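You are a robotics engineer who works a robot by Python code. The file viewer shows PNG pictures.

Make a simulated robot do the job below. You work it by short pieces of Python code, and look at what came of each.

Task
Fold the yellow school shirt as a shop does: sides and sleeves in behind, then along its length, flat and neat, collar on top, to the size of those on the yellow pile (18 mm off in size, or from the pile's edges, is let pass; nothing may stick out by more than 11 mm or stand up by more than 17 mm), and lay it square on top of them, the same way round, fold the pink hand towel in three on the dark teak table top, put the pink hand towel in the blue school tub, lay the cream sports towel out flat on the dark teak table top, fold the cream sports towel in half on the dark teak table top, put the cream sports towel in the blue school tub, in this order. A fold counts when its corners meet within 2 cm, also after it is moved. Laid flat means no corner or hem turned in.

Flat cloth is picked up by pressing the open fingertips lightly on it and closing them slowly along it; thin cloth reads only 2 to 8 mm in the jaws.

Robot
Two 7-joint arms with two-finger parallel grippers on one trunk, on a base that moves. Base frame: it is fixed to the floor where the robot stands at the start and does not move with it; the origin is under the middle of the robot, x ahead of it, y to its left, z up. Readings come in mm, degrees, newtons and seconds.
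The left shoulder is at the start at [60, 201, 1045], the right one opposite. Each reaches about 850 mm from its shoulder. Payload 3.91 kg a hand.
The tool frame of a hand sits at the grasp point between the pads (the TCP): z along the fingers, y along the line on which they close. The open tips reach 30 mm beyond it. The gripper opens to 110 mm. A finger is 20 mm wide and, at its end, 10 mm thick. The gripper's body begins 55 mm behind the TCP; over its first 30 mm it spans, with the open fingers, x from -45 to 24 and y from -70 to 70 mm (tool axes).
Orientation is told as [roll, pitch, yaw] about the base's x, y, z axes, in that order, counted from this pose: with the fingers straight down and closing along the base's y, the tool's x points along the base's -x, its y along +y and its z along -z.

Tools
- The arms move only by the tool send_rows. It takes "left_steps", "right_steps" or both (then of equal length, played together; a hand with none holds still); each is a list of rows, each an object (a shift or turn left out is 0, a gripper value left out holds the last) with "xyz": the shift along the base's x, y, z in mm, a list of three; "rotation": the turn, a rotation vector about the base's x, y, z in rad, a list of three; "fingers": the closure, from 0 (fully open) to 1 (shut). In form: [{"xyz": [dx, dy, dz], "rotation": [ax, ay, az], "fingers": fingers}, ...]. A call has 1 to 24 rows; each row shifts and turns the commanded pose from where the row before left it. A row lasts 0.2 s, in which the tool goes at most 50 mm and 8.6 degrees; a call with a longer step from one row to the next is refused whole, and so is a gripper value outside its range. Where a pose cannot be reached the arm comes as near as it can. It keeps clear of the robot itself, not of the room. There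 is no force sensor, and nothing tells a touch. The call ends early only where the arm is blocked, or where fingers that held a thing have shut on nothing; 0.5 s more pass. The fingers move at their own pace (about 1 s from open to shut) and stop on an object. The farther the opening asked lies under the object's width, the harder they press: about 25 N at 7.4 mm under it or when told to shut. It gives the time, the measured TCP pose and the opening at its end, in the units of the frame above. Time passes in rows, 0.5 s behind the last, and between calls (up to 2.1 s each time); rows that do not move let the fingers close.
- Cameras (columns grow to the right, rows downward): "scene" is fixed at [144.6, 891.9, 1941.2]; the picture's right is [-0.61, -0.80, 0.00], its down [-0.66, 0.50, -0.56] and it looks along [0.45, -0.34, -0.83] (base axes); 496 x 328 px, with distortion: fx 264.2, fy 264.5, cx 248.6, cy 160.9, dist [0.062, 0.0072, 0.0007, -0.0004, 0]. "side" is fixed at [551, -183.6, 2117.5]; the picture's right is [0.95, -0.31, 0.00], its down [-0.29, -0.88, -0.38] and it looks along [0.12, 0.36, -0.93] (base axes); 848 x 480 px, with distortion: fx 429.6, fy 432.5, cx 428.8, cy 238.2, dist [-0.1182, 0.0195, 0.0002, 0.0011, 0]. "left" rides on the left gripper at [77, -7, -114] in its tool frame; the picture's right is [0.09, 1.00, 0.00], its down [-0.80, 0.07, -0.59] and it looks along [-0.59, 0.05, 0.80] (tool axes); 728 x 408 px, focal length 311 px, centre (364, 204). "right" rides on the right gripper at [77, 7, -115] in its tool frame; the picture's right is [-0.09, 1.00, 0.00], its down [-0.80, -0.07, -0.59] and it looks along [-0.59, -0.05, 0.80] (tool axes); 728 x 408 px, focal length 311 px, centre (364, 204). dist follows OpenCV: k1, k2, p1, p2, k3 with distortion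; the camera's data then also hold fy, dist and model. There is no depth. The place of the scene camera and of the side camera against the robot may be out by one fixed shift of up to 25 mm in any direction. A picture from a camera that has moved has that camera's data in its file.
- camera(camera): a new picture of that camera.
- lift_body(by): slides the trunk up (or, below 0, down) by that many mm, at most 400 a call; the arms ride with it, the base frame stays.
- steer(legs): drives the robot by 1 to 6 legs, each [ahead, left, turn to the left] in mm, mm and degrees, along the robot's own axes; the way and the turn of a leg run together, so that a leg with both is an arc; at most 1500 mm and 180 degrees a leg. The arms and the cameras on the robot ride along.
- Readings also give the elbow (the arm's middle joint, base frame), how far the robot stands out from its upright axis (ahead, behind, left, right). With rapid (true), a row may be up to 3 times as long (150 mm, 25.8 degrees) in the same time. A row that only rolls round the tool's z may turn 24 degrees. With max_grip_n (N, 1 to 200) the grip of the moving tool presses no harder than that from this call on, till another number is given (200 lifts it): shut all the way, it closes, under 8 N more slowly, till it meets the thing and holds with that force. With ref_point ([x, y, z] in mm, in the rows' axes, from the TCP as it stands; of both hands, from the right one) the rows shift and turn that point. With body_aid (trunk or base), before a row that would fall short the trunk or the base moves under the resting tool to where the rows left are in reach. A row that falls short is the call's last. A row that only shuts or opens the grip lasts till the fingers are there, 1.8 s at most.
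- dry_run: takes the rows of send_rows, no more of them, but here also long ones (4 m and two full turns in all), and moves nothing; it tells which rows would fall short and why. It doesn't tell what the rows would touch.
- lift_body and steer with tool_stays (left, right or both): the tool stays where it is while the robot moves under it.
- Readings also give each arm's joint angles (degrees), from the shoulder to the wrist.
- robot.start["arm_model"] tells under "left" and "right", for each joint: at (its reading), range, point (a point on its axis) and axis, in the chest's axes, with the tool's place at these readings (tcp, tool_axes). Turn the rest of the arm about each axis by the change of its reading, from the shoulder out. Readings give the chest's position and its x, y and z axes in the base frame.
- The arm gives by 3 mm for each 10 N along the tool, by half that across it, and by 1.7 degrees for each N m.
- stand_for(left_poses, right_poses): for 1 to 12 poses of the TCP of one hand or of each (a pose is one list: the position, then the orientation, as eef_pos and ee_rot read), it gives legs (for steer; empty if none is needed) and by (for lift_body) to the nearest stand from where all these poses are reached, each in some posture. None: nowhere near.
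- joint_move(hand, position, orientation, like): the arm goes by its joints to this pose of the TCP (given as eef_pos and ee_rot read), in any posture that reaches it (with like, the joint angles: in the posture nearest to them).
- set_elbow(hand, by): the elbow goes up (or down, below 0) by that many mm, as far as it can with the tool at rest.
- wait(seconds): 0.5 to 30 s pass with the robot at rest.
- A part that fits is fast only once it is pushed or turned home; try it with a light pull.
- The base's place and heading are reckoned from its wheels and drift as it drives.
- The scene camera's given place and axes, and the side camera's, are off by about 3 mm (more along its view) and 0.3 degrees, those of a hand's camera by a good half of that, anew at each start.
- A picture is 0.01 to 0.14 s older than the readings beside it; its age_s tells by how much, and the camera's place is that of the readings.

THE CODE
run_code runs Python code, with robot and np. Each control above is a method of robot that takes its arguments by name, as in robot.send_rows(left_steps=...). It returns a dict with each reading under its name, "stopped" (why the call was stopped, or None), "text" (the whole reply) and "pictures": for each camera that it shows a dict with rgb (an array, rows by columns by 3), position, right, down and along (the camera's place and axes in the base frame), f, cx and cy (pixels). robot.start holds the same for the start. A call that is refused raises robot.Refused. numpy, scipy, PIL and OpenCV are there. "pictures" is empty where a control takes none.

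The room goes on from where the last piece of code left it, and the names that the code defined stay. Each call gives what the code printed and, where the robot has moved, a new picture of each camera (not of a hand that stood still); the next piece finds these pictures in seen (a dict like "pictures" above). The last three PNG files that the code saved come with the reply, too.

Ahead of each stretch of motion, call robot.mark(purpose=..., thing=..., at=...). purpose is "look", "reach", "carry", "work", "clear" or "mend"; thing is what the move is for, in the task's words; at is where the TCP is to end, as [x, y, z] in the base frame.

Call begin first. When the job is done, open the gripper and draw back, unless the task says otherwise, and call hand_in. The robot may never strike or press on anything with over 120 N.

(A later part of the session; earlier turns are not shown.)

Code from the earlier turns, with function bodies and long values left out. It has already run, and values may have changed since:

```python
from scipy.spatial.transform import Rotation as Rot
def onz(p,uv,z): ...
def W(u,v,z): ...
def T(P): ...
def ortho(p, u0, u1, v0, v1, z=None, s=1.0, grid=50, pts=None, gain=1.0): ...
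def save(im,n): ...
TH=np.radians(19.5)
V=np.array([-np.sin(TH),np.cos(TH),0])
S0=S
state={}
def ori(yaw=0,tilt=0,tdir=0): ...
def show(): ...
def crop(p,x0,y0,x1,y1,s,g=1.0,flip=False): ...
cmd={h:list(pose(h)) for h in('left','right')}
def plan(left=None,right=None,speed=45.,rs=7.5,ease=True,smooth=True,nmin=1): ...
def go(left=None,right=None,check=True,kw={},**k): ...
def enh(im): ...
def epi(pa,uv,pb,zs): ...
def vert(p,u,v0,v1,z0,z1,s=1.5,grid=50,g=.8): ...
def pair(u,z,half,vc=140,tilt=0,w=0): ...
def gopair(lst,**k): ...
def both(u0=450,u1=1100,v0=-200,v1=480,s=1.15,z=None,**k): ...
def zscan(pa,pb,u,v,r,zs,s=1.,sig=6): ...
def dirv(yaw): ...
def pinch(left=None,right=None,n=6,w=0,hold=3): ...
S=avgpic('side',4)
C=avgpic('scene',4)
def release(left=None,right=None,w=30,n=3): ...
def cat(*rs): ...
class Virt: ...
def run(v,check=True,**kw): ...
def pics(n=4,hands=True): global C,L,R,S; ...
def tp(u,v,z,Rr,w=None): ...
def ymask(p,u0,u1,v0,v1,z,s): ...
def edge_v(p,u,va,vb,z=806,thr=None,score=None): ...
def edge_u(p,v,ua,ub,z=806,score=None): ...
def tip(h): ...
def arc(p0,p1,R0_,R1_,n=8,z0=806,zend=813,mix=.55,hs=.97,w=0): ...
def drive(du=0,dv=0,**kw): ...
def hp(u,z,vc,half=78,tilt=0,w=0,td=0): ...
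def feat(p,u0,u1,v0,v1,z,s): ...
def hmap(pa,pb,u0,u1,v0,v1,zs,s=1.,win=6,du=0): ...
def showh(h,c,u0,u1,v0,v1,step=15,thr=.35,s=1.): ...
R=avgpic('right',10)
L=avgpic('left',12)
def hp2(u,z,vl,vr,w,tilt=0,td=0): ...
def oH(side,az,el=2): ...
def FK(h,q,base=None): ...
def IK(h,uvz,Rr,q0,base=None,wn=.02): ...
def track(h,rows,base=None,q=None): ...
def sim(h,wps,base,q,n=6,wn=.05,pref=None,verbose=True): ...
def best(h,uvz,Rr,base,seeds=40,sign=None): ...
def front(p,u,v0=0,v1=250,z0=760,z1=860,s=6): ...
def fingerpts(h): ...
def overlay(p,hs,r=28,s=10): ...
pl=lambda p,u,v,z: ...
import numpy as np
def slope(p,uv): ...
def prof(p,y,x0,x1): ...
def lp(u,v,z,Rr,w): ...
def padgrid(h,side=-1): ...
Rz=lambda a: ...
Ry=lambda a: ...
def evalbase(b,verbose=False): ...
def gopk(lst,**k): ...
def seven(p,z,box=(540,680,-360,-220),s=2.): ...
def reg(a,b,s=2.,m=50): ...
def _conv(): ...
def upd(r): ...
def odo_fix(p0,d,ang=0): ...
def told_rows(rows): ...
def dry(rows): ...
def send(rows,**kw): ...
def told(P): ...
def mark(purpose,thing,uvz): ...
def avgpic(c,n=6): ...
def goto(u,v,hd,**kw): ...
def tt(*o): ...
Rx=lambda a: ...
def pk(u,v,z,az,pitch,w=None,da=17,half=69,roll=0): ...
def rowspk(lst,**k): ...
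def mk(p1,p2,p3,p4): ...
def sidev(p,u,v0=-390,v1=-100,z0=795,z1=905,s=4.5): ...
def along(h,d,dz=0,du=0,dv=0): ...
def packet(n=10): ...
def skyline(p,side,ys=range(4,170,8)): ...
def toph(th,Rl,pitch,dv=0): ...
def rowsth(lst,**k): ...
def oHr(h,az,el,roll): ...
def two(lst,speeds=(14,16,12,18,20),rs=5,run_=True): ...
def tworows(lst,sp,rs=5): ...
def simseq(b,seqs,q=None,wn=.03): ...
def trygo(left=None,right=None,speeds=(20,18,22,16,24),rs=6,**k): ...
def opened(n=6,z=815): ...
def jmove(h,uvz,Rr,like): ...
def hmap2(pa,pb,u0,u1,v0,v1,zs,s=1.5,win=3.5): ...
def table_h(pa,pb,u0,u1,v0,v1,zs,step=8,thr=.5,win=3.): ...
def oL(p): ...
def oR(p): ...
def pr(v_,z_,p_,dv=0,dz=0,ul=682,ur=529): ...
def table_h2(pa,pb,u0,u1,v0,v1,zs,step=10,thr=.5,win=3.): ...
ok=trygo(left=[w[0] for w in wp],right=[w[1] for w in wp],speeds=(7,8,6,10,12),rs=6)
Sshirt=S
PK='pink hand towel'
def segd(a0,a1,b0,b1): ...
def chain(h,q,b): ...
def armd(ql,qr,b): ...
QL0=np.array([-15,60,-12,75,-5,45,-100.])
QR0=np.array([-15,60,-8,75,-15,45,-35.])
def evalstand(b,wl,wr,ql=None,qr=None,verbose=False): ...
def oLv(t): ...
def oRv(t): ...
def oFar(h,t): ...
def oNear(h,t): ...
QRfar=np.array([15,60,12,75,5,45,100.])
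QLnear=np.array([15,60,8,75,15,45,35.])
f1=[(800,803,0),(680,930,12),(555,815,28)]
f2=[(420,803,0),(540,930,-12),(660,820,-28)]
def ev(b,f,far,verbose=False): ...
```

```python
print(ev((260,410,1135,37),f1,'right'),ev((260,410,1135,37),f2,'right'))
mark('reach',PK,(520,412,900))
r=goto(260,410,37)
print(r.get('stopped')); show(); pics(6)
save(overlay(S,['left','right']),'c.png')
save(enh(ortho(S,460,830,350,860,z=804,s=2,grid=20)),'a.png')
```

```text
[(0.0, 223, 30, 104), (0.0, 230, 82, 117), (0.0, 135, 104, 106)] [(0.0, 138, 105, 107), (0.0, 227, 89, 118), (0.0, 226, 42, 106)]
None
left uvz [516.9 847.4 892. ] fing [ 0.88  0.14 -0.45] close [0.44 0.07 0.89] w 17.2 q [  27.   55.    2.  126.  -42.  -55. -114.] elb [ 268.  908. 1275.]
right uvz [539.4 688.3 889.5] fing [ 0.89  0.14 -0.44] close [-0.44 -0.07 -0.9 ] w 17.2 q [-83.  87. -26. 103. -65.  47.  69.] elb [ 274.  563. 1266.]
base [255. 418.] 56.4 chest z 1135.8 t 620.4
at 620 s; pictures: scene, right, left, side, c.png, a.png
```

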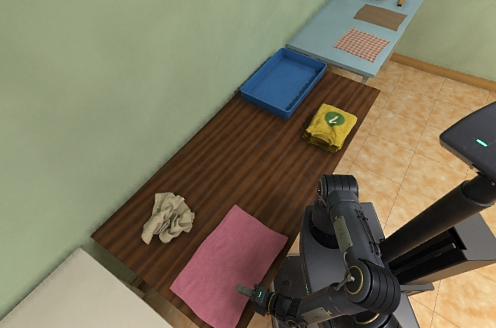

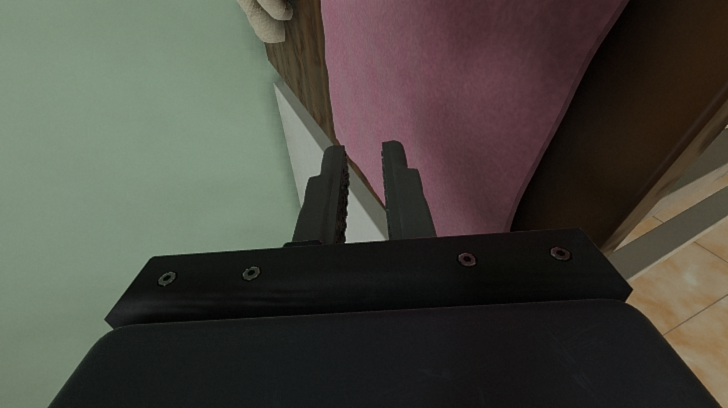

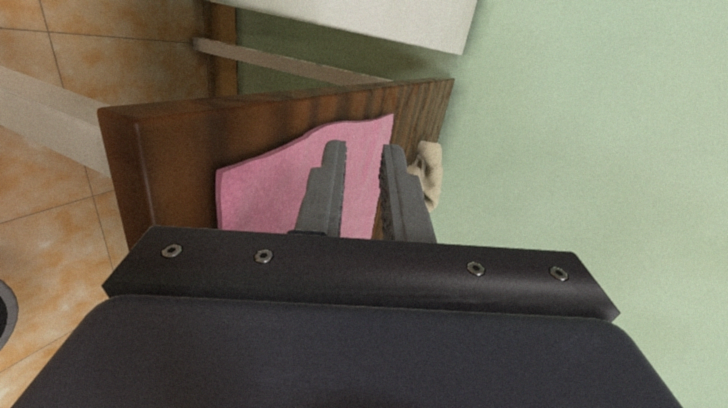

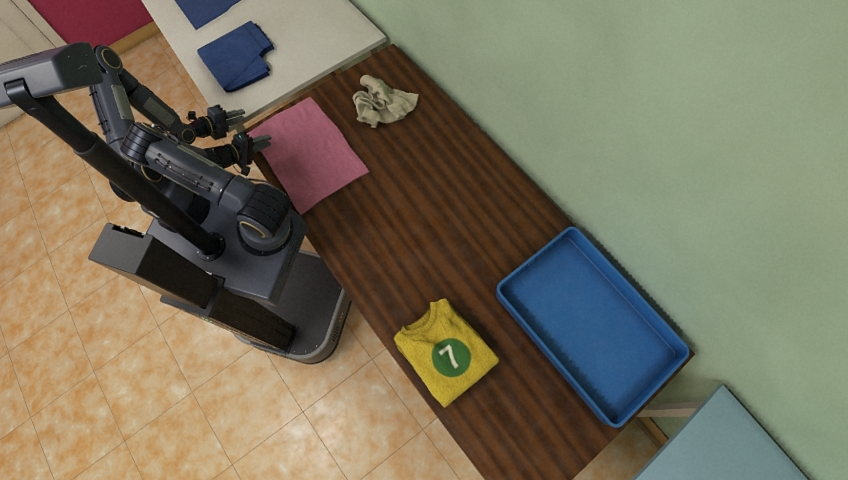

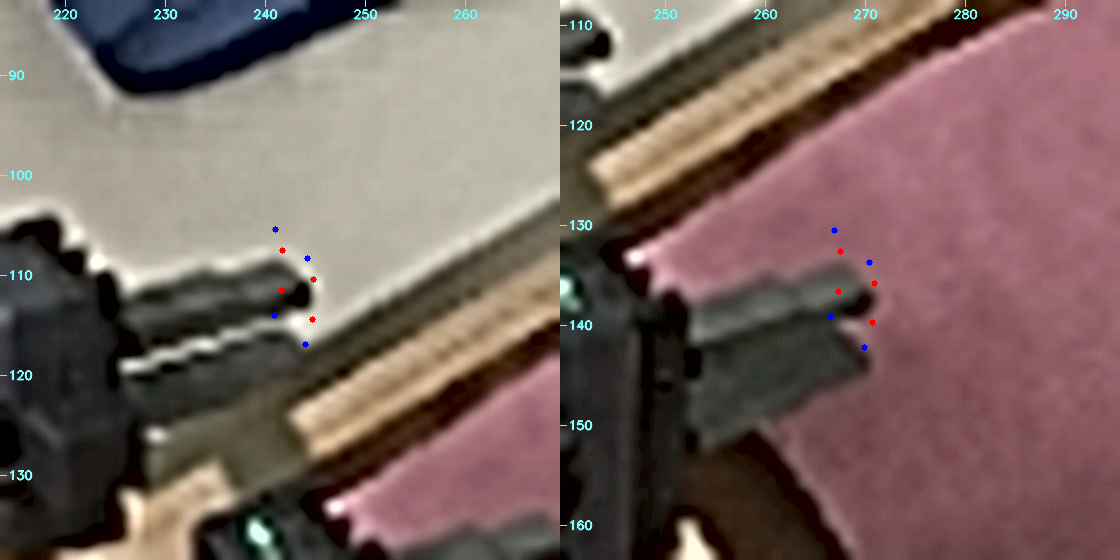

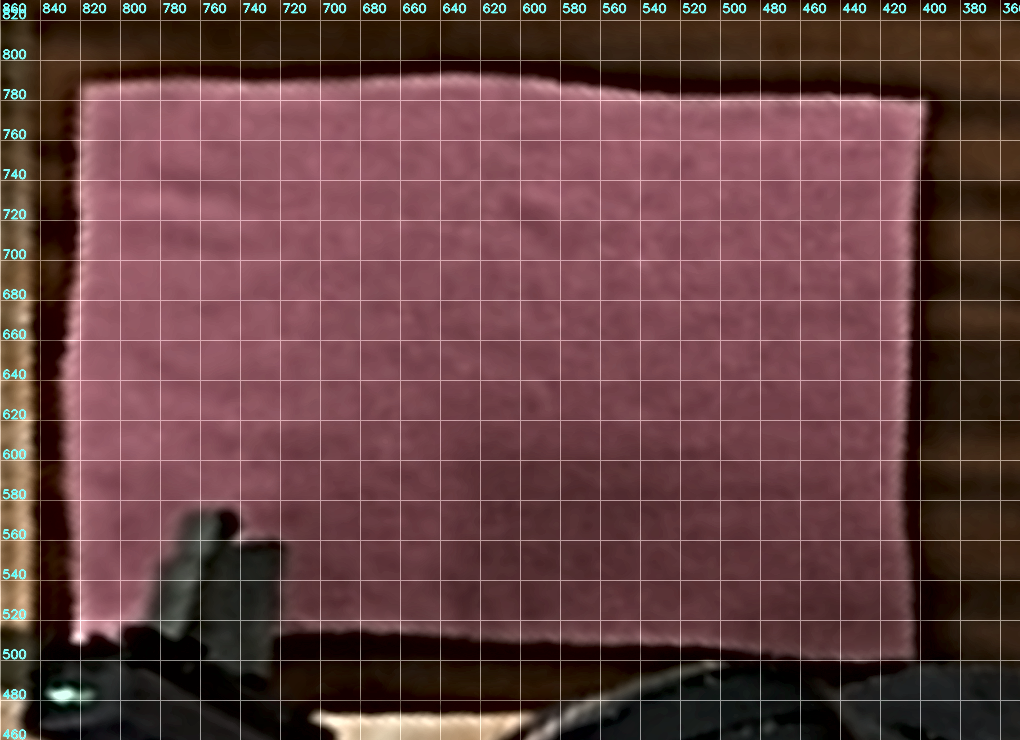

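```python
save(np.hstack([enh(crop(Sshirt,160,160,380,400,3.2,.7)),enh(crop(S,130,130,350,370,3.2,.7))]),'a.png')
def chestf(P,b): 
    d=T(P)[:2]-np.array(b[:2]);a=np.radians(b[2]);return np.array([d[0]*np.cos(a)+d[1]*np.sin(a),-d[0]*np.sin(a)+d[1]*np.cos(a)]).round()
for px in[(262,190),(333,237),(330,262),(312,300),(285,340),(257,366),(186,312)]: print(px,chestf(onz(Sshirt,px,984),(304,259,-61.7)))
print(chestf(W(515,412,0),(255,418,36.9)))
print(evalstand((255,418,1135,36.9),[tp(515,412,803,oNear('left',0))],[tp(768,408,803,oFar('right',0))],QR0,QL0,True))
```

```text
(262, 190) [-95. 211.]
(333, 237) [178. 166.]
(330, 262) [206.  97.]
(312, 300) [212. -18.]
(285, 340) [ 199. -141.]
(257, 366) [ 165. -231.]
(186, 312) [ -94. -196.]
[ 204. -161.]
[515. 412. 833.] [-75.  75. -12. 104.  13.  22.  20.] [768. 408. 833.] [  12.   47.  -13.  109.  -29.   19. -136.] (np.float64(0.0), 129, 103, 109) (np.int64(2), np.int64(1))
([(np.float64(0.0), 129, 103, 109)], array([-75.16596498,  74.51998305, -11.81954929, 103.7754818 ,  12.94254046,  21.59834263,  20.3088669 ]), array([  11.76572773,   47.43662888,  -13.17523143,  109.36668115,  -29.003273  ,   19.18397454, -136.18400497]))
at 620 s; pictures: a.png
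```

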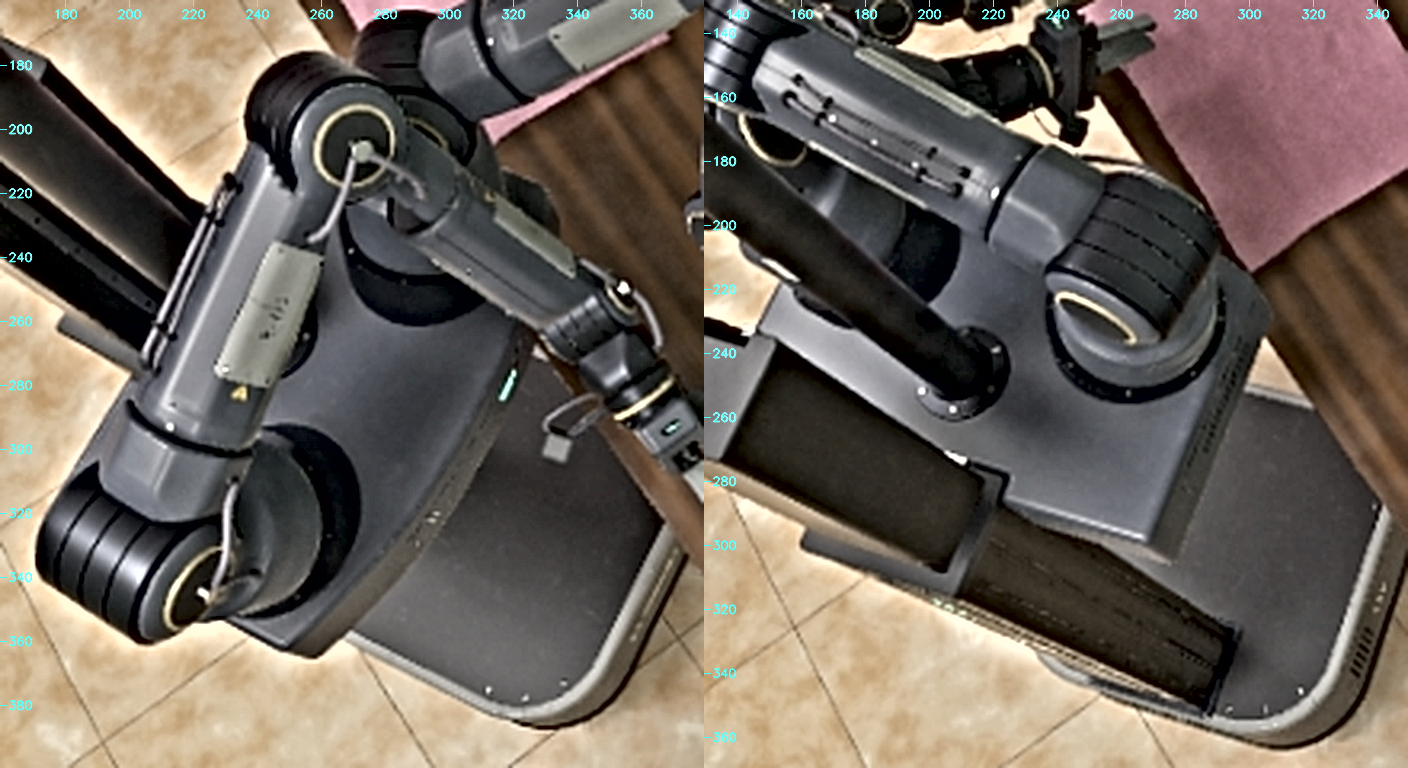

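```python
GP=np.array([[-45,70,-60],[-45,-70,-60],[30,70,-60],[30,-70,-60],[-45,70,-110],[-45,-70,-110],[100,25,-114],[100,-25,-114],[-50,0,-160],[50,0,-160],[0,50,-160],[0,-50,-160]],float)
def chestclear(w,b):
    P=W(*w[0])+GP@w[1].T;t=T(P);a=np.radians(b[3]);d=t[:,:2]-np.array(b[:2])
    ah=d[:,0]*np.cos(a)+d[:,1]*np.sin(a);le=-d[:,0]*np.sin(a)+d[:,1]*np.cos(a)
    cl=np.maximum(ah-(195-45*(le/230)**2),abs(le)-235);cl=np.maximum(cl,np.maximum(t[:,2]-990,895-t[:,2]))
    return cl.min()
def lean(Rr,du): return Rot.from_rotvec(-V*np.radians(du)).as_matrix()@Rr   # fingertips lean toward +u
print(T(lean(ori(0),20)[:,2]))
def ev2(b,wl,wr,ql,qr):
    o=evalstand(b,wl,wr,ql,qr)[0]
    return [(float(a[0]),a[1],a[2],int(min(chestclear(l,b),chestclear(r_,b)))) for a,l,r_ in zip(o,wl,wr)]
wl1=[tp(517,415,803,oNear('left',0)),tp(525,665,812,oNear('left',-28))];wr1=[tp(766,412,803,oFar('right',0)),tp(776,660,812,lean(oFar('right',-25),15))]
wl2=[tp(524,812,803,oNear('left',0)),tp(523,555,818,oNear('left',28))];wr2=[tp(773,808,803,lean(oFar('right',0),0)),tp(768,555,818,oFar('right',28))]
for b in[(200,380,1135,25),(190,420,1135,20),(170,420,1135,25),(210,350,1135,35),(200,450,1135,10),(180,480,1135,10),(220,380,1135,15)]:
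    print(b,'f1',ev2(b,wl1,wr1,QR0,QL0))
for b in[(255,418,1135,37),(240,450,1135,30),(230,480,1135,25),(220,520,1135,20),(210,500,1135,25)]:
    print(b,'f2',ev2(b,wl2,wr2,QR0,QL0))
```

```text
[ 0.34202014 -0.         -0.93969262]
(200, 380, 1135, 25) f1 [(0.0, 176, 85, 11), (14.9, 167, 3, 184)]
(190, 420, 1135, 20) f1 [(0.0, 165, 82, 17), (9.0, 162, 3, 156)]
(170, 420, 1135, 25) f1 [(0.0, 163, 81, 30), (5.1, 160, 3, 179)]
(210, 350, 1135, 35) f1 [(0.0, 179, 93, 3), (2.5, 172, 3, 213)]
(200, 450, 1135, 10) f1 [(0.0, 157, 77, 16), (12.8, 158, 3, 112)]
(180, 480, 1135, 10) f1 [(0.0, 149, 74, 36), (6.3, 152, 3, 115)]
(220, 380, 1135, 15) f1 [(0.0, 179, 80, 0), (32.0, 167, 3, 148)]
(255, 418, 1135, 37) f2 [(0.0, 220, 28, 193), (0.0, 130, 104, -28)]
(240, 450, 1135, 30) f2 [(0.0, 210, 21, 166), (0.0, 131, 100, -23)]
(230, 480, 1135, 25) f2 [(0.0, 204, 20, 143), (0.0, 130, 96, -18)]
(220, 520, 1135, 20) f2 [(0.0, 197, 25, 115), (0.0, 124, 93, -10)]
(210, 500, 1135, 25) f2 [(0.0, 199, 22, 144), (0.0, 125, 93, -4)]
at 620 s; pictures: none, as the robot has not moved
```

```python
for b in[(300,200,1135,62),(300,190,1135,70),(320,190,1135,75),(290,220,1135,62),(340,180,1135,85),(270,240,1135,55),(320,200,1135,68)]:
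    print(b,'f1',ev2(b,wl1,wr1,QR0,QL0))
wl2=[tp(524,812,803,oNear('left',0)),tp(523,555,818,oNear('left',22))];wr2=[tp(773,808,803,lean(oFar('right',10),0)),tp(768,555,818,oFar('right',28))]
for b in[(300,260,1135,62),(300,280,1135,62),(320,260,1135,75),(340,260,1135,85),(270,300,1135,55),(320,280,1135,68),(340,240,1135,75)]:
    print(b,'f2',ev2(b,wl2,wr2,QR0,QL0))
```

```text
(300, 200, 1135, 62) f1 [(0.0, 223, 107, 27), (0.1, 189, 3, 291)]
(300, 190, 1135, 70) f1 [(0.0, 214, 101, 27), (0.0, 190, 27, 300)]
(320, 190, 1135, 75) f1 [(0.0, 206, 103, 10), (0.0, 191, 33, 292)]
(290, 220, 1135, 62) f1 [(0.0, 210, 105, 15), (0.0, 189, 24, 277)]
(340, 180, 1135, 85) f1 [(0.0, 189, 100, 2), (2.8, 193, 3, 293)]
(270, 240, 1135, 55) f1 [(0.0, 208, 105, 13), (0.0, 185, 5, 268)]
(320, 200, 1135, 68) f1 [(0.0, 214, 107, 10), (0.0, 191, 33, 283)]
(300, 260, 1135, 62) f2 [(0.0, 248, 35, 324), (0.0, 189, 106, 55)]
(300, 280, 1135, 62) f2 [(0.0, 248, 44, 305), (0.0, 177, 106, 37)]
(320, 260, 1135, 75) f2 [(0.0, 249, 48, 317), (0.0, 156, 102, 43)]
(340, 260, 1135, 85) f2 [(0.0, 249, 37, 309), (0.0, 127, 101, 21)]
(270, 300, 1135, 55) f2 [(0.0, 244, 33, 299), (0.0, 182, 104, 38)]
(320, 280, 1135, 68) f2 [(0.0, 249, 56, 298), (0.0, 162, 107, 27)]
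(340, 240, 1135, 75) f2 [(0.0, 249, 47, 330), (0.0, 172, 105, 56)]
at 620 s; pictures: none, as the robot has not moved
```

```python
mark('reach',PK,(517,408,880))
r=goto(295,200,68)
print(r.get('stopped')); show()
b=tuple(T(np.array([*state['robot x, y, heading'][:2],0]))[:2])+(1135,state['robot x, y, heading'][2]-19.5);print(b)
wl=[(tuple(T(cmd['left'][0])),cmd['left'][1]),((430,590,930),ori(20,30,45)),((517,412,885),oNear('left',0))]
wr=[(tuple(T(cmd['right'][0])),cmd['right'][1]),((620,520,930),ori(170,30,45)),((765,408,885),oFar('right',0))]
simseq(b,{'left':wl,'right':wr})
rows=plan(left=[w+(34,) for w in wl[1:]],right=[w+(34,) for w in wr[1:]],speed=40,rs=8);print(len(rows['left']),dry(rows)['text'])
```

```text
None
left uvz [300.5 698.1 891.2] fing [ 0.68  0.57 -0.45] close [0.34 0.29 0.89] w 17.2 q [  27.   55.    2.  126.  -42.  -55. -113.] elb [  55.  623. 1275.]
right uvz [400.8 572.6 889. ] fing [ 0.69  0.57 -0.44] close [-0.34 -0.29 -0.9 ] w 17.2 q [-82.  87. -26. 103. -65.  47.  69.] elb [ 237.  329. 1266.]
base [294. 195.] 87.2 chest z 1135.8 t 622.4
(np.float64(294.2154715918532), np.float64(195.2294227322904), 1135, 67.7)
left [298. 697. 888.] [  28.   56.    2.  125.  -43.  -56. -114.] 0.0 elb [  50.  626. 1268.] wr [156. 580. 978.]
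left [430 590 930] [ -5.  49.  23. 126.  61. -36. -99.] 0.0 elb [ 174.  582. 1352.] wr [ 358.  517. 1108.]
left [517 412 885] [ -22.   73.   37.  105.  109.  -55. -141.] 0.0 elb [ 319.  572. 1271.] wr [ 517.  412. 1090.]
right [402. 572. 889.] [-82.  87. -26. 103. -66.  47.  70.] 0.0 elb [ 234.  332. 1264.] wr [260. 455. 979.]
right [620 520 930] [ -47.   50.  -42.  129. -142.   11.   56.] 0.0 elb [ 476.  377. 1403.] wr [ 548.  448. 1108.]
right [765 408 885] [  -4.   42.  -39.  114. -163.  -23.   27.] 0.0 elb [ 657.  353. 1377.] wr [ 765.  408. 1090.]
16 every row is in reach
at 622 s; pictures: scene, right, left, side
```

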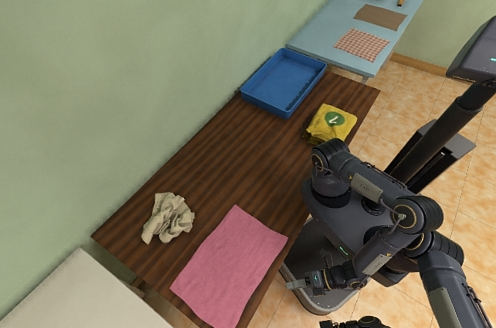

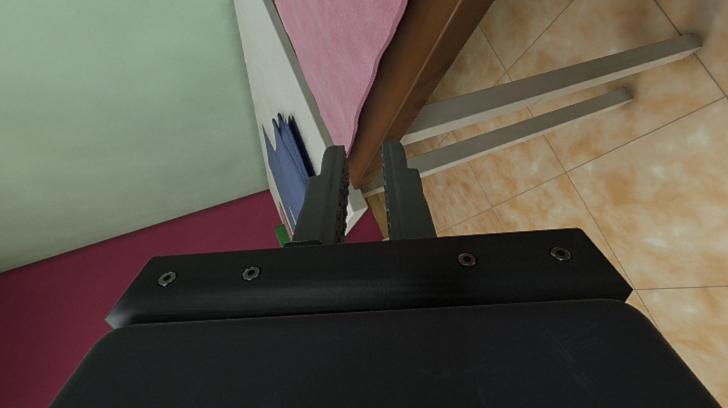

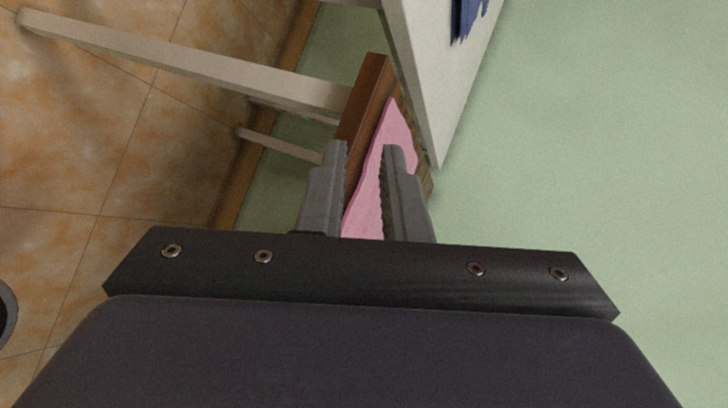

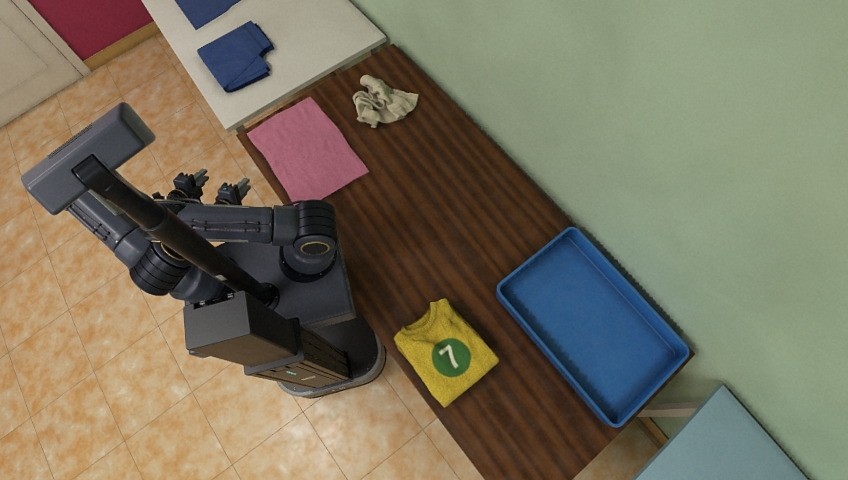

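```python
def base(): 
    x=state['robot x, y, heading'];return tuple(float(a) for a in T(np.array([x[0],x[1],0]))[:2])+(1135,x[2]-float(np.degrees(TH)))
b=base()
tl=((517,412,900),oNear('left',0));tr=((765,408,900),oFar('right',0))
ql,e1=IK('left',*tl,QR0,b,.03);qr,e2=IK('right',*tr,QL0,b,.03);print(ql.round(),qr.round(),e1,e2)
def jpath(h,q1,b):
    q0=np.array(state[h+'_joint angles'])
    for t in np.linspace(0,1,7):
        p,a,_=FK(h,q0+(q1-q0)*t,b);P=p+np.vstack([GP,[[0,20,30],[0,-20,30]]])@a.T
        print(h,round(t,2),T(p).round(),'minz',P[:,2].min().round(),'chest',round(chestclear((T(p),a),b)))
jpath('right',qr,b);jpath('left',ql,b)
```

```text
[-59.  62.  -7. 105. -10.  31.  -4.] [  10.   34.  -20.  114.  -16.   25. -124.] 0.025174357951641663 0.022784642500462762
right 0.0 [399. 573. 890.] minz 853.0 chest 47
right 0.17 [467. 562. 881.] minz 848.0 chest 86
right 0.33 [528. 543. 876.] minz 844.0 chest 127
right 0.5 [585. 520. 874.] minz 846.0 chest 147
right 0.67 [642. 493. 878.] minz 847.0 chest 163
right 0.83 [702. 457. 886.] minz 855.0 chest 180
right 1.0 [765. 408. 900.] minz 870.0 chest 197
left 0.0 [299. 697. 893.] minz 857.0 chest 159
left 0.17 [364. 673. 874.] minz 841.0 chest 157
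left 0.33 [418. 637. 864.] minz 831.0 chest 143
left 0.5 [461. 592. 862.] minz 830.0 chest 130
left 0.67 [492. 539. 868.] minz 838.0 chest 117
left 0.83 [511. 478. 882.] minz 852.0 chest 76
left 1.0 [517. 412. 900.] minz 870.0 chest 27
at 622 s; pictures: none, as the robot has not moved
```

```python
mark('reach',PK,(765,408,900))
r=jmove('right',tr[0],tr[1],qr);print(r.get('stopped'))
mark('reach',PK,(517,412,900))
r=jmove('left',tl[0],tl[1],ql);print(r.get('stopped'))
show();pics(6)
a=enh(ortho(R,720,830,350,480,z=804.5,s=5,grid=10)); b_=enh(ortho(L,460,570,350,480,z=804.5,s=5,grid=10,gain=1.2))
save(np.hstack([a,b_]),'a.png')
save(np.hstack([enh(ortho(S0,720,830,350,480,z=804.5,s=5,grid=10)),enh(ortho(S0,460,570,350,480,z=804.5,s=5,grid=10))]),'b.png')
```

```text
None
None
left uvz [516.9 412.3 899.6] fing [-0.  0. -1.] close [0. 1. 0.] w 17.2 q [-58.  61.  -7. 106. -11.  30.  -4.] elb [ 359.  400. 1375.]
right uvz [766.1 408.1 900. ] fing [ 0.  0. -1.] close [ 0. -1.  0.] w 17.2 q [   9.   34.  -21.  115.  -16.   25. -123.] elb [ 691.  296. 1389.]
base [294. 195.] 87.2 chest z 1135.5 t 631.2
at 631 s; pictures: scene, right, left, side, a.png, b.png
```

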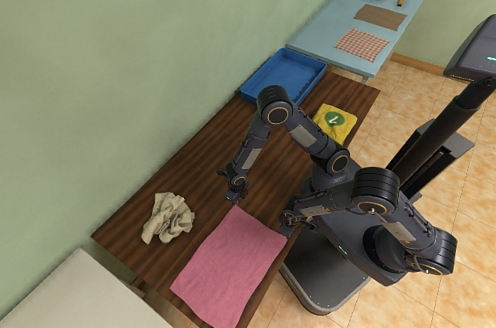

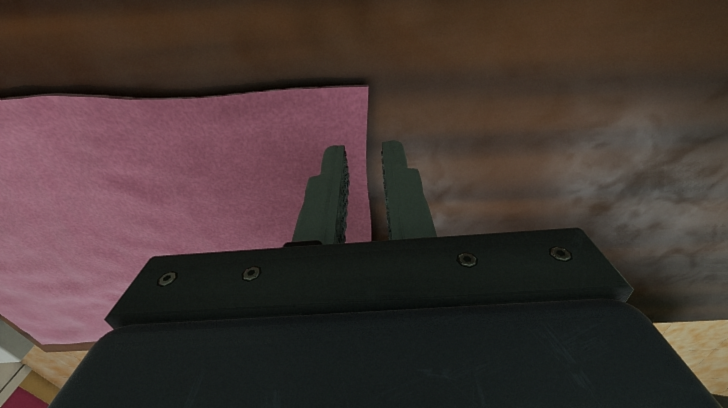

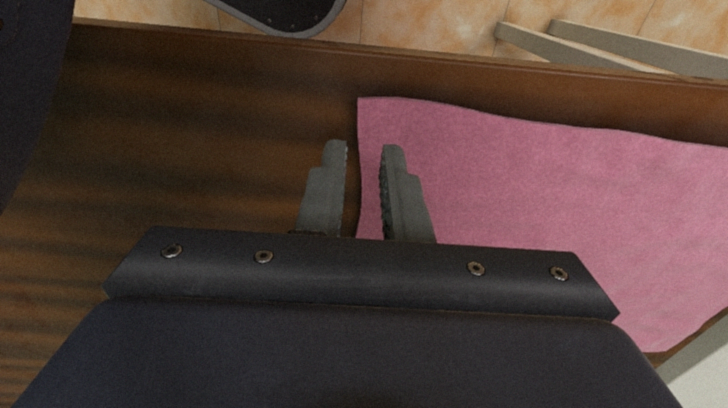

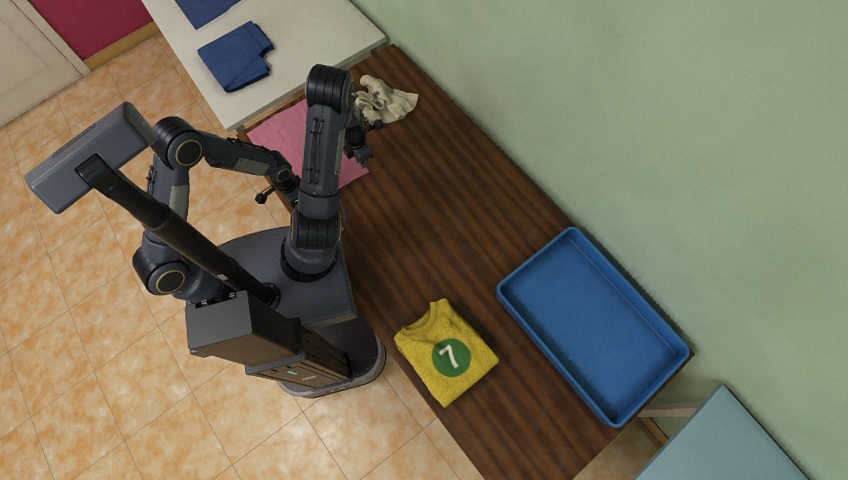

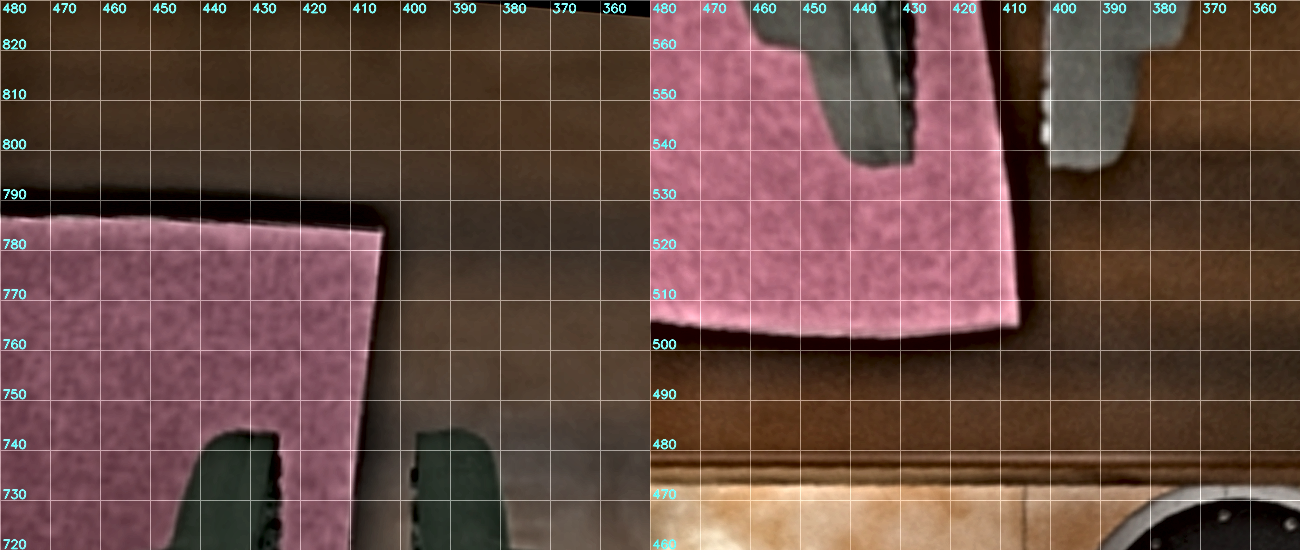

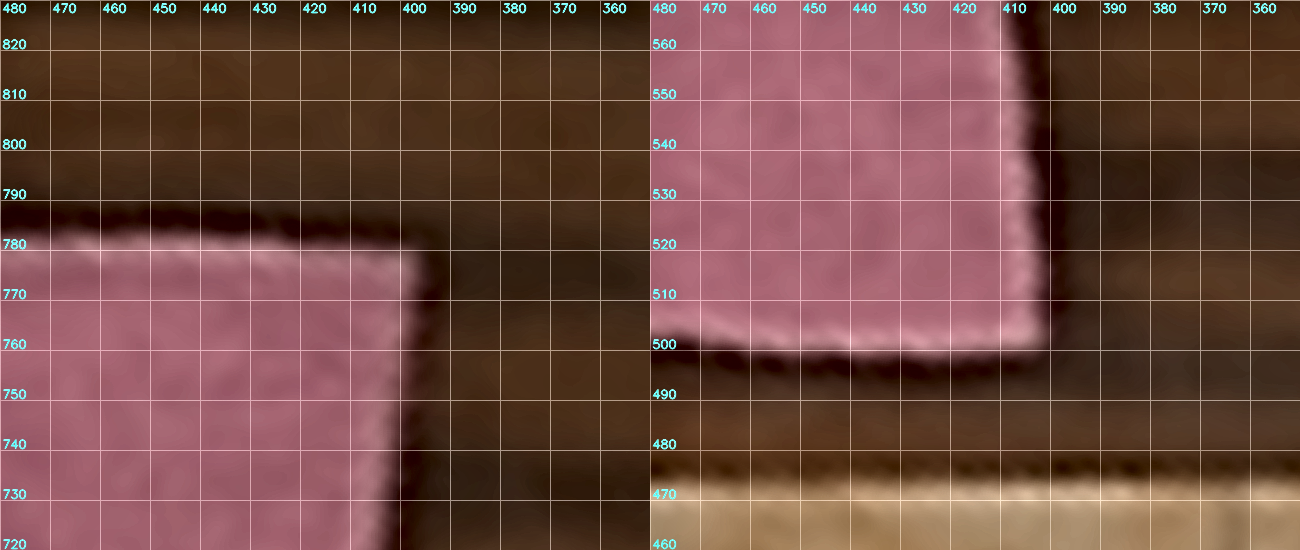

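```python
odo_fix((644,405),(-4,-5.5),-0.5)
RN=oNear('left',0);RF=oFar('right',0)
mark('reach',PK,(514,420,832))
go(left=[((514,407,860),RN,31),((514,407,832.3),RN,31)],right=[((767,403,860),RF,31),((767,403,832.3),RF,31)],speed=18)
pinch(left=(0,13,0),right=(0,13,0),n=6)
print(state['left_grip_width'],state['right_grip_width'])
mark('work',PK,(516,440,865))
go(left=[((516,436,866),oNear('left',-4),0)],right=[((768,432,866),oFar('right',-4),0)],speed=16)
show();pics(4)
save(np.hstack([enh(crop(L,260,60,480,240,3.4,.6)),enh(crop(R,250,60,470,240,3.4,.6))]),'b.png')
```

```text
7.4 6.8
left uvz [516.2 435.9 866.4] fing [ 0.   -0.06 -1.  ] close [ 0.    1.   -0.06] w 2.2 q [-49.  66.  -5. 102. -12.  29.  -9.] elb [ 365.  442. 1346.]
right uvz [768.9 431.5 866.1] fing [ 0.   -0.07 -1.  ] close [ 0.   -1.    0.07] w 3.4 q [   6.   44.  -22.  106.  -14.   28. -122.] elb [ 689.  340. 1356.]
base [289. 193.] 86.7 chest z 1135.3 t 636.8
at 637 s; pictures: scene, right, left, side, b.png
```

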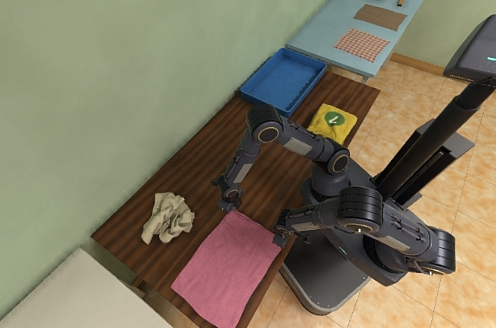

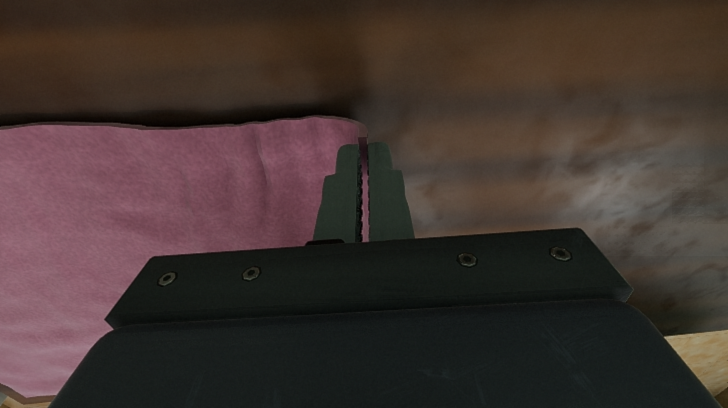

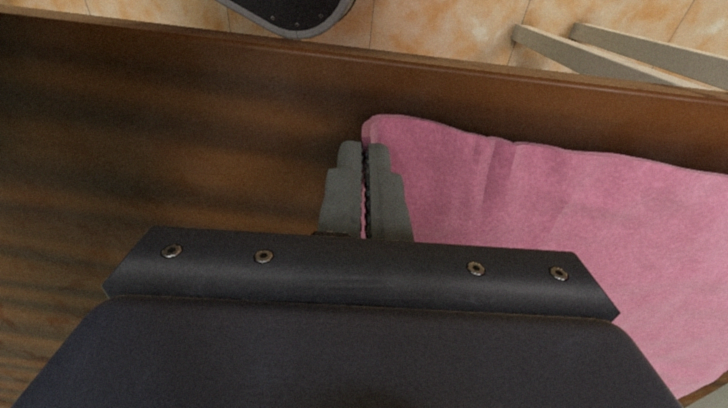

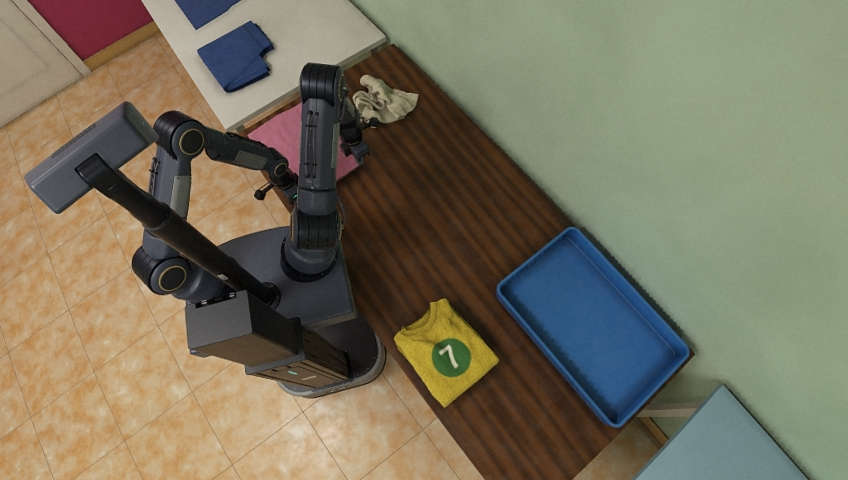

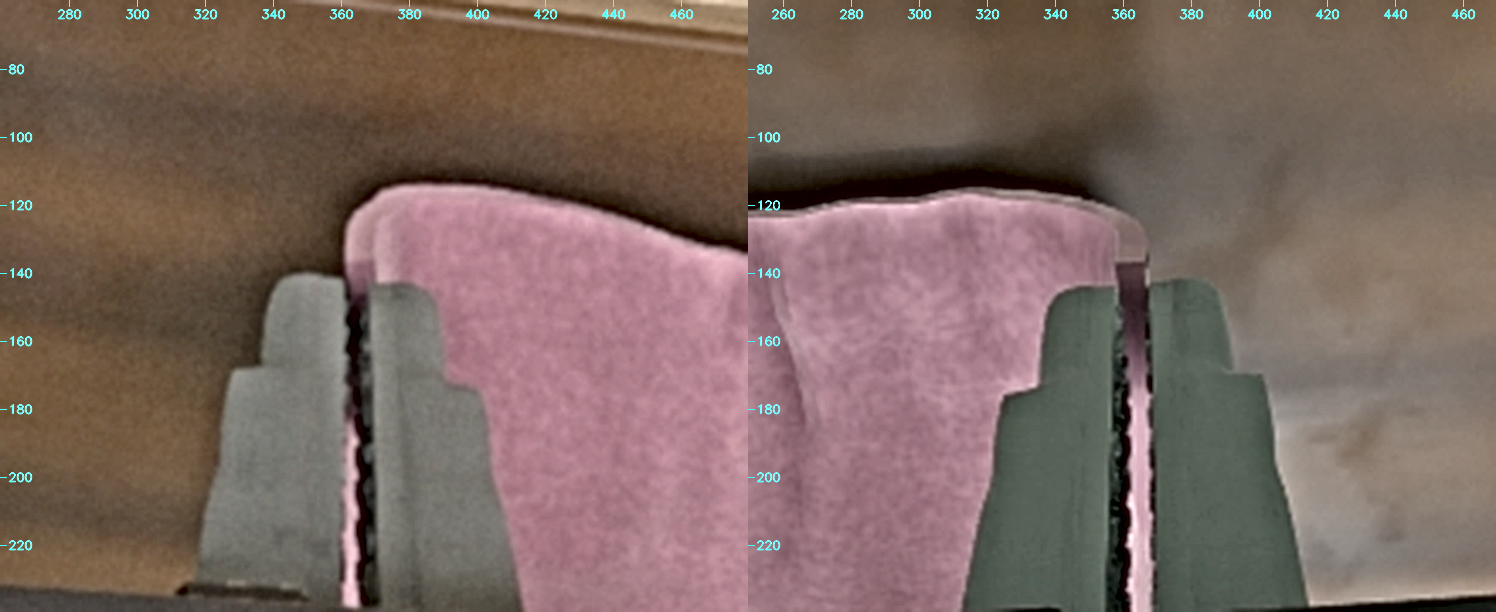

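```python
def foldwp(pl0,pr0,pl1,pr1,Rl0,Rr0,Rl1,Rr1,n=6,z0=803,zend=812,**k):
    return arc(pl0,pl1,Rl0,Rl1,n=n,z0=z0,zend=zend,**k),arc(pr0,pr1,Rr0,Rr1,n=n,z0=z0,zend=zend,**k)
wl,wr=foldwp((514,405),(767,401),(527,671),(778,666),oNear('left',0),oFar('right',0),oNear('left',-22),lean(oFar('right',-18),10),n=8,z0=803,zend=814,hs=.86,mix=.45)
for a in wl: print(np.round(a[0]))
mark('work',PK,wl[-1][0])
ok=trygo(left=wl[1:],right=wr[1:],speeds=(24,20,28),rs=6);print(ok)
show();pics(5)
save(np.hstack([enh(crop(L,260,40,480,240,3.4,.6)),enh(crop(R,250,40,470,240,3.4,.6))]),'b.png')
save(np.hstack([enh(ortho(S,460,830,480,860,z=806,s=2,grid=20)),enh(ortho(C,460,830,480,860,z=806,s=2,grid=20))]),'a.png')
```

```text
[514. 417. 859.]
[516. 447. 890.]
[518. 491. 923.]
[520. 544. 952.]
[523. 596. 926.]
[525. 641. 895.]
[527. 671. 865.]
[527. 682. 842.]
STOPPED: stopped in row 10 (left hand): the held thing left the tool; the commanded pose is now the measured one
time: 639.4
left_eef_pos: [291.2, 739.1, 924.8]
left_ee_rot: [-13.9, 0.2, 20.9]
left_grip_width: 0.0
left_joint angles: [-25.2, 63.6, 1.2, 77.3, -9.9, 57.5, -32.3]
left_elbow: [101.0, 613.0, 1322.0]
right_eef_pos: [526.8, 822.5, 924.3]
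right_ee_rot: [11.2, 6.1, -159.5]
right_grip_width: 3.4
right_joint angles: [-7.7, 57.1, -23.9, 72.2, -12.5, 58.7, -110.1]
right_elbow: [461.0, 609.0, 1322.0]
left joints allow a turn about the tool's z of: [170.0, -240.0]
right joints allow a turn about the tool's z of: [320.0, -80.0]
trunk travel left (down, up): [-581.0, 9.0]
robot x, y, heading: [217.9, 277.3, 88.2]
stands out: [630.0, 290.0, 290.0, 360.0]
chest position: [221.8, 278.0, 1136.6]
chest axes: [[0.0337, 0.9994, -0.0025], [-0.9994, 0.0337, 0.0007], [0.0008, 0.0024, 1.0]]
stopped in row 10 (left hand): the held thing left the tool; the commanded pose is now the measured one
{'left': ([-4.5, -84.8, 83.0], 8.1), 'right': ([-0.7, -84.4, 82.2], 7.8)}
Traceback (most recent call last):
  File "code186", line 6, in <module>
    ok=trygo(left=wl[1:],right=wr[1:],speeds=(24,20,28),rs=6);print(ok)
  File "code141", line 5, in trygo
    if 'every row' in t: send(rows);return True
                         ~~~~^^^^^^
  File "code100", line 46, in send
    print(r['text']);print(e);globals()['cmd_old']={h:[cmd[h][0].copy(),cmd[h][1].copy()] for h in cmd};sync();raise Short()
                                                                                                               ^^^^^^^^^^^^^
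Short
at 639 s; pictures: scene, right, left, side
```

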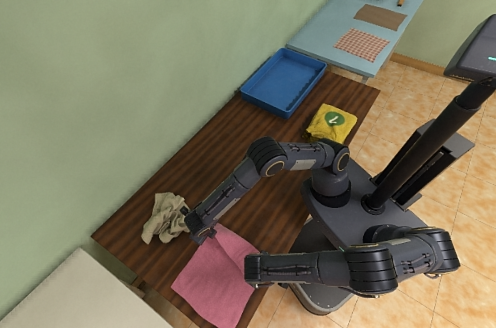

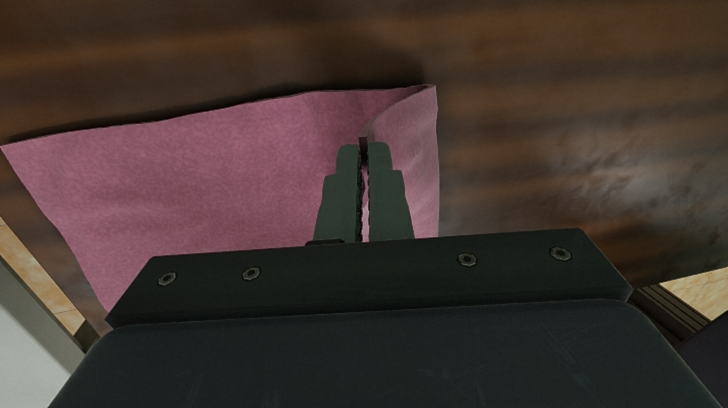

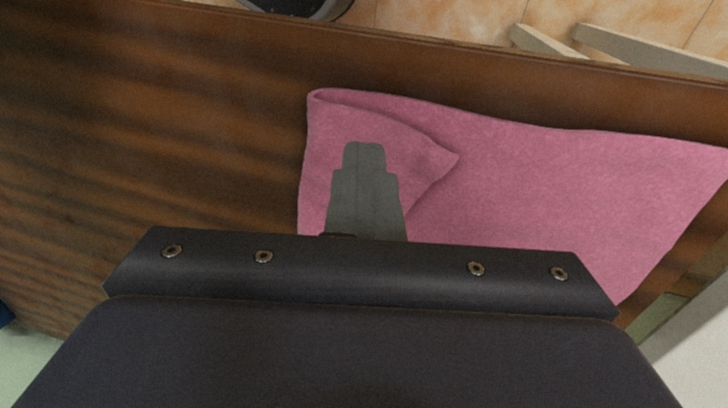

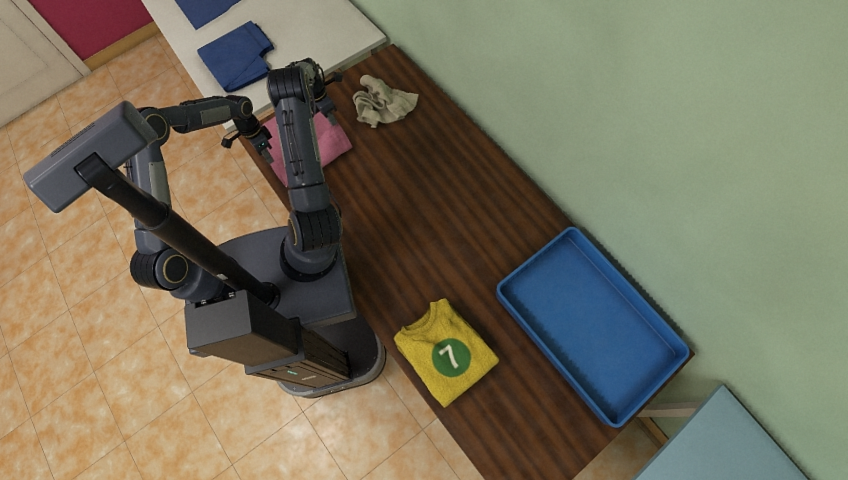

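```python
show();pics(5)
box=(470,820,470,850)
save(np.hstack([enh(ortho(L,*box,z=808,s=2,grid=20,gain=1.2)),enh(ortho(R,*box,z=806,s=2,grid=20))]),'a.png')
save(enh(crop(L,280,70,500,240,5.5,.6)),'b.png')
save(np.hstack([enh(ortho(S,*box,z=806,s=2,grid=20)),enh(ortho(C,*box,z=806,s=2,grid=20))]),'c.png')
```

```text
left uvz [522.5 597.5 924.8] fing [-0.   -0.24 -0.97] close [ 0.    0.97 -0.24] w 0.0 q [-25.  64.   1.  77. -10.  58. -32.] elb [ 300.  548. 1322.]
right uvz [772.3 590.9 924.3] fing [ 0.1  -0.2  -0.98] close [-0.03 -0.98  0.19] w 3.4 q [  -8.   57.  -24.   72.  -12.   59. -110.] elb [ 634.  415. 1322.]
base [289. 193.] 86.7 chest z 1136.6 t 639.4
at 639 s; pictures: a.png, b.png, c.png
```

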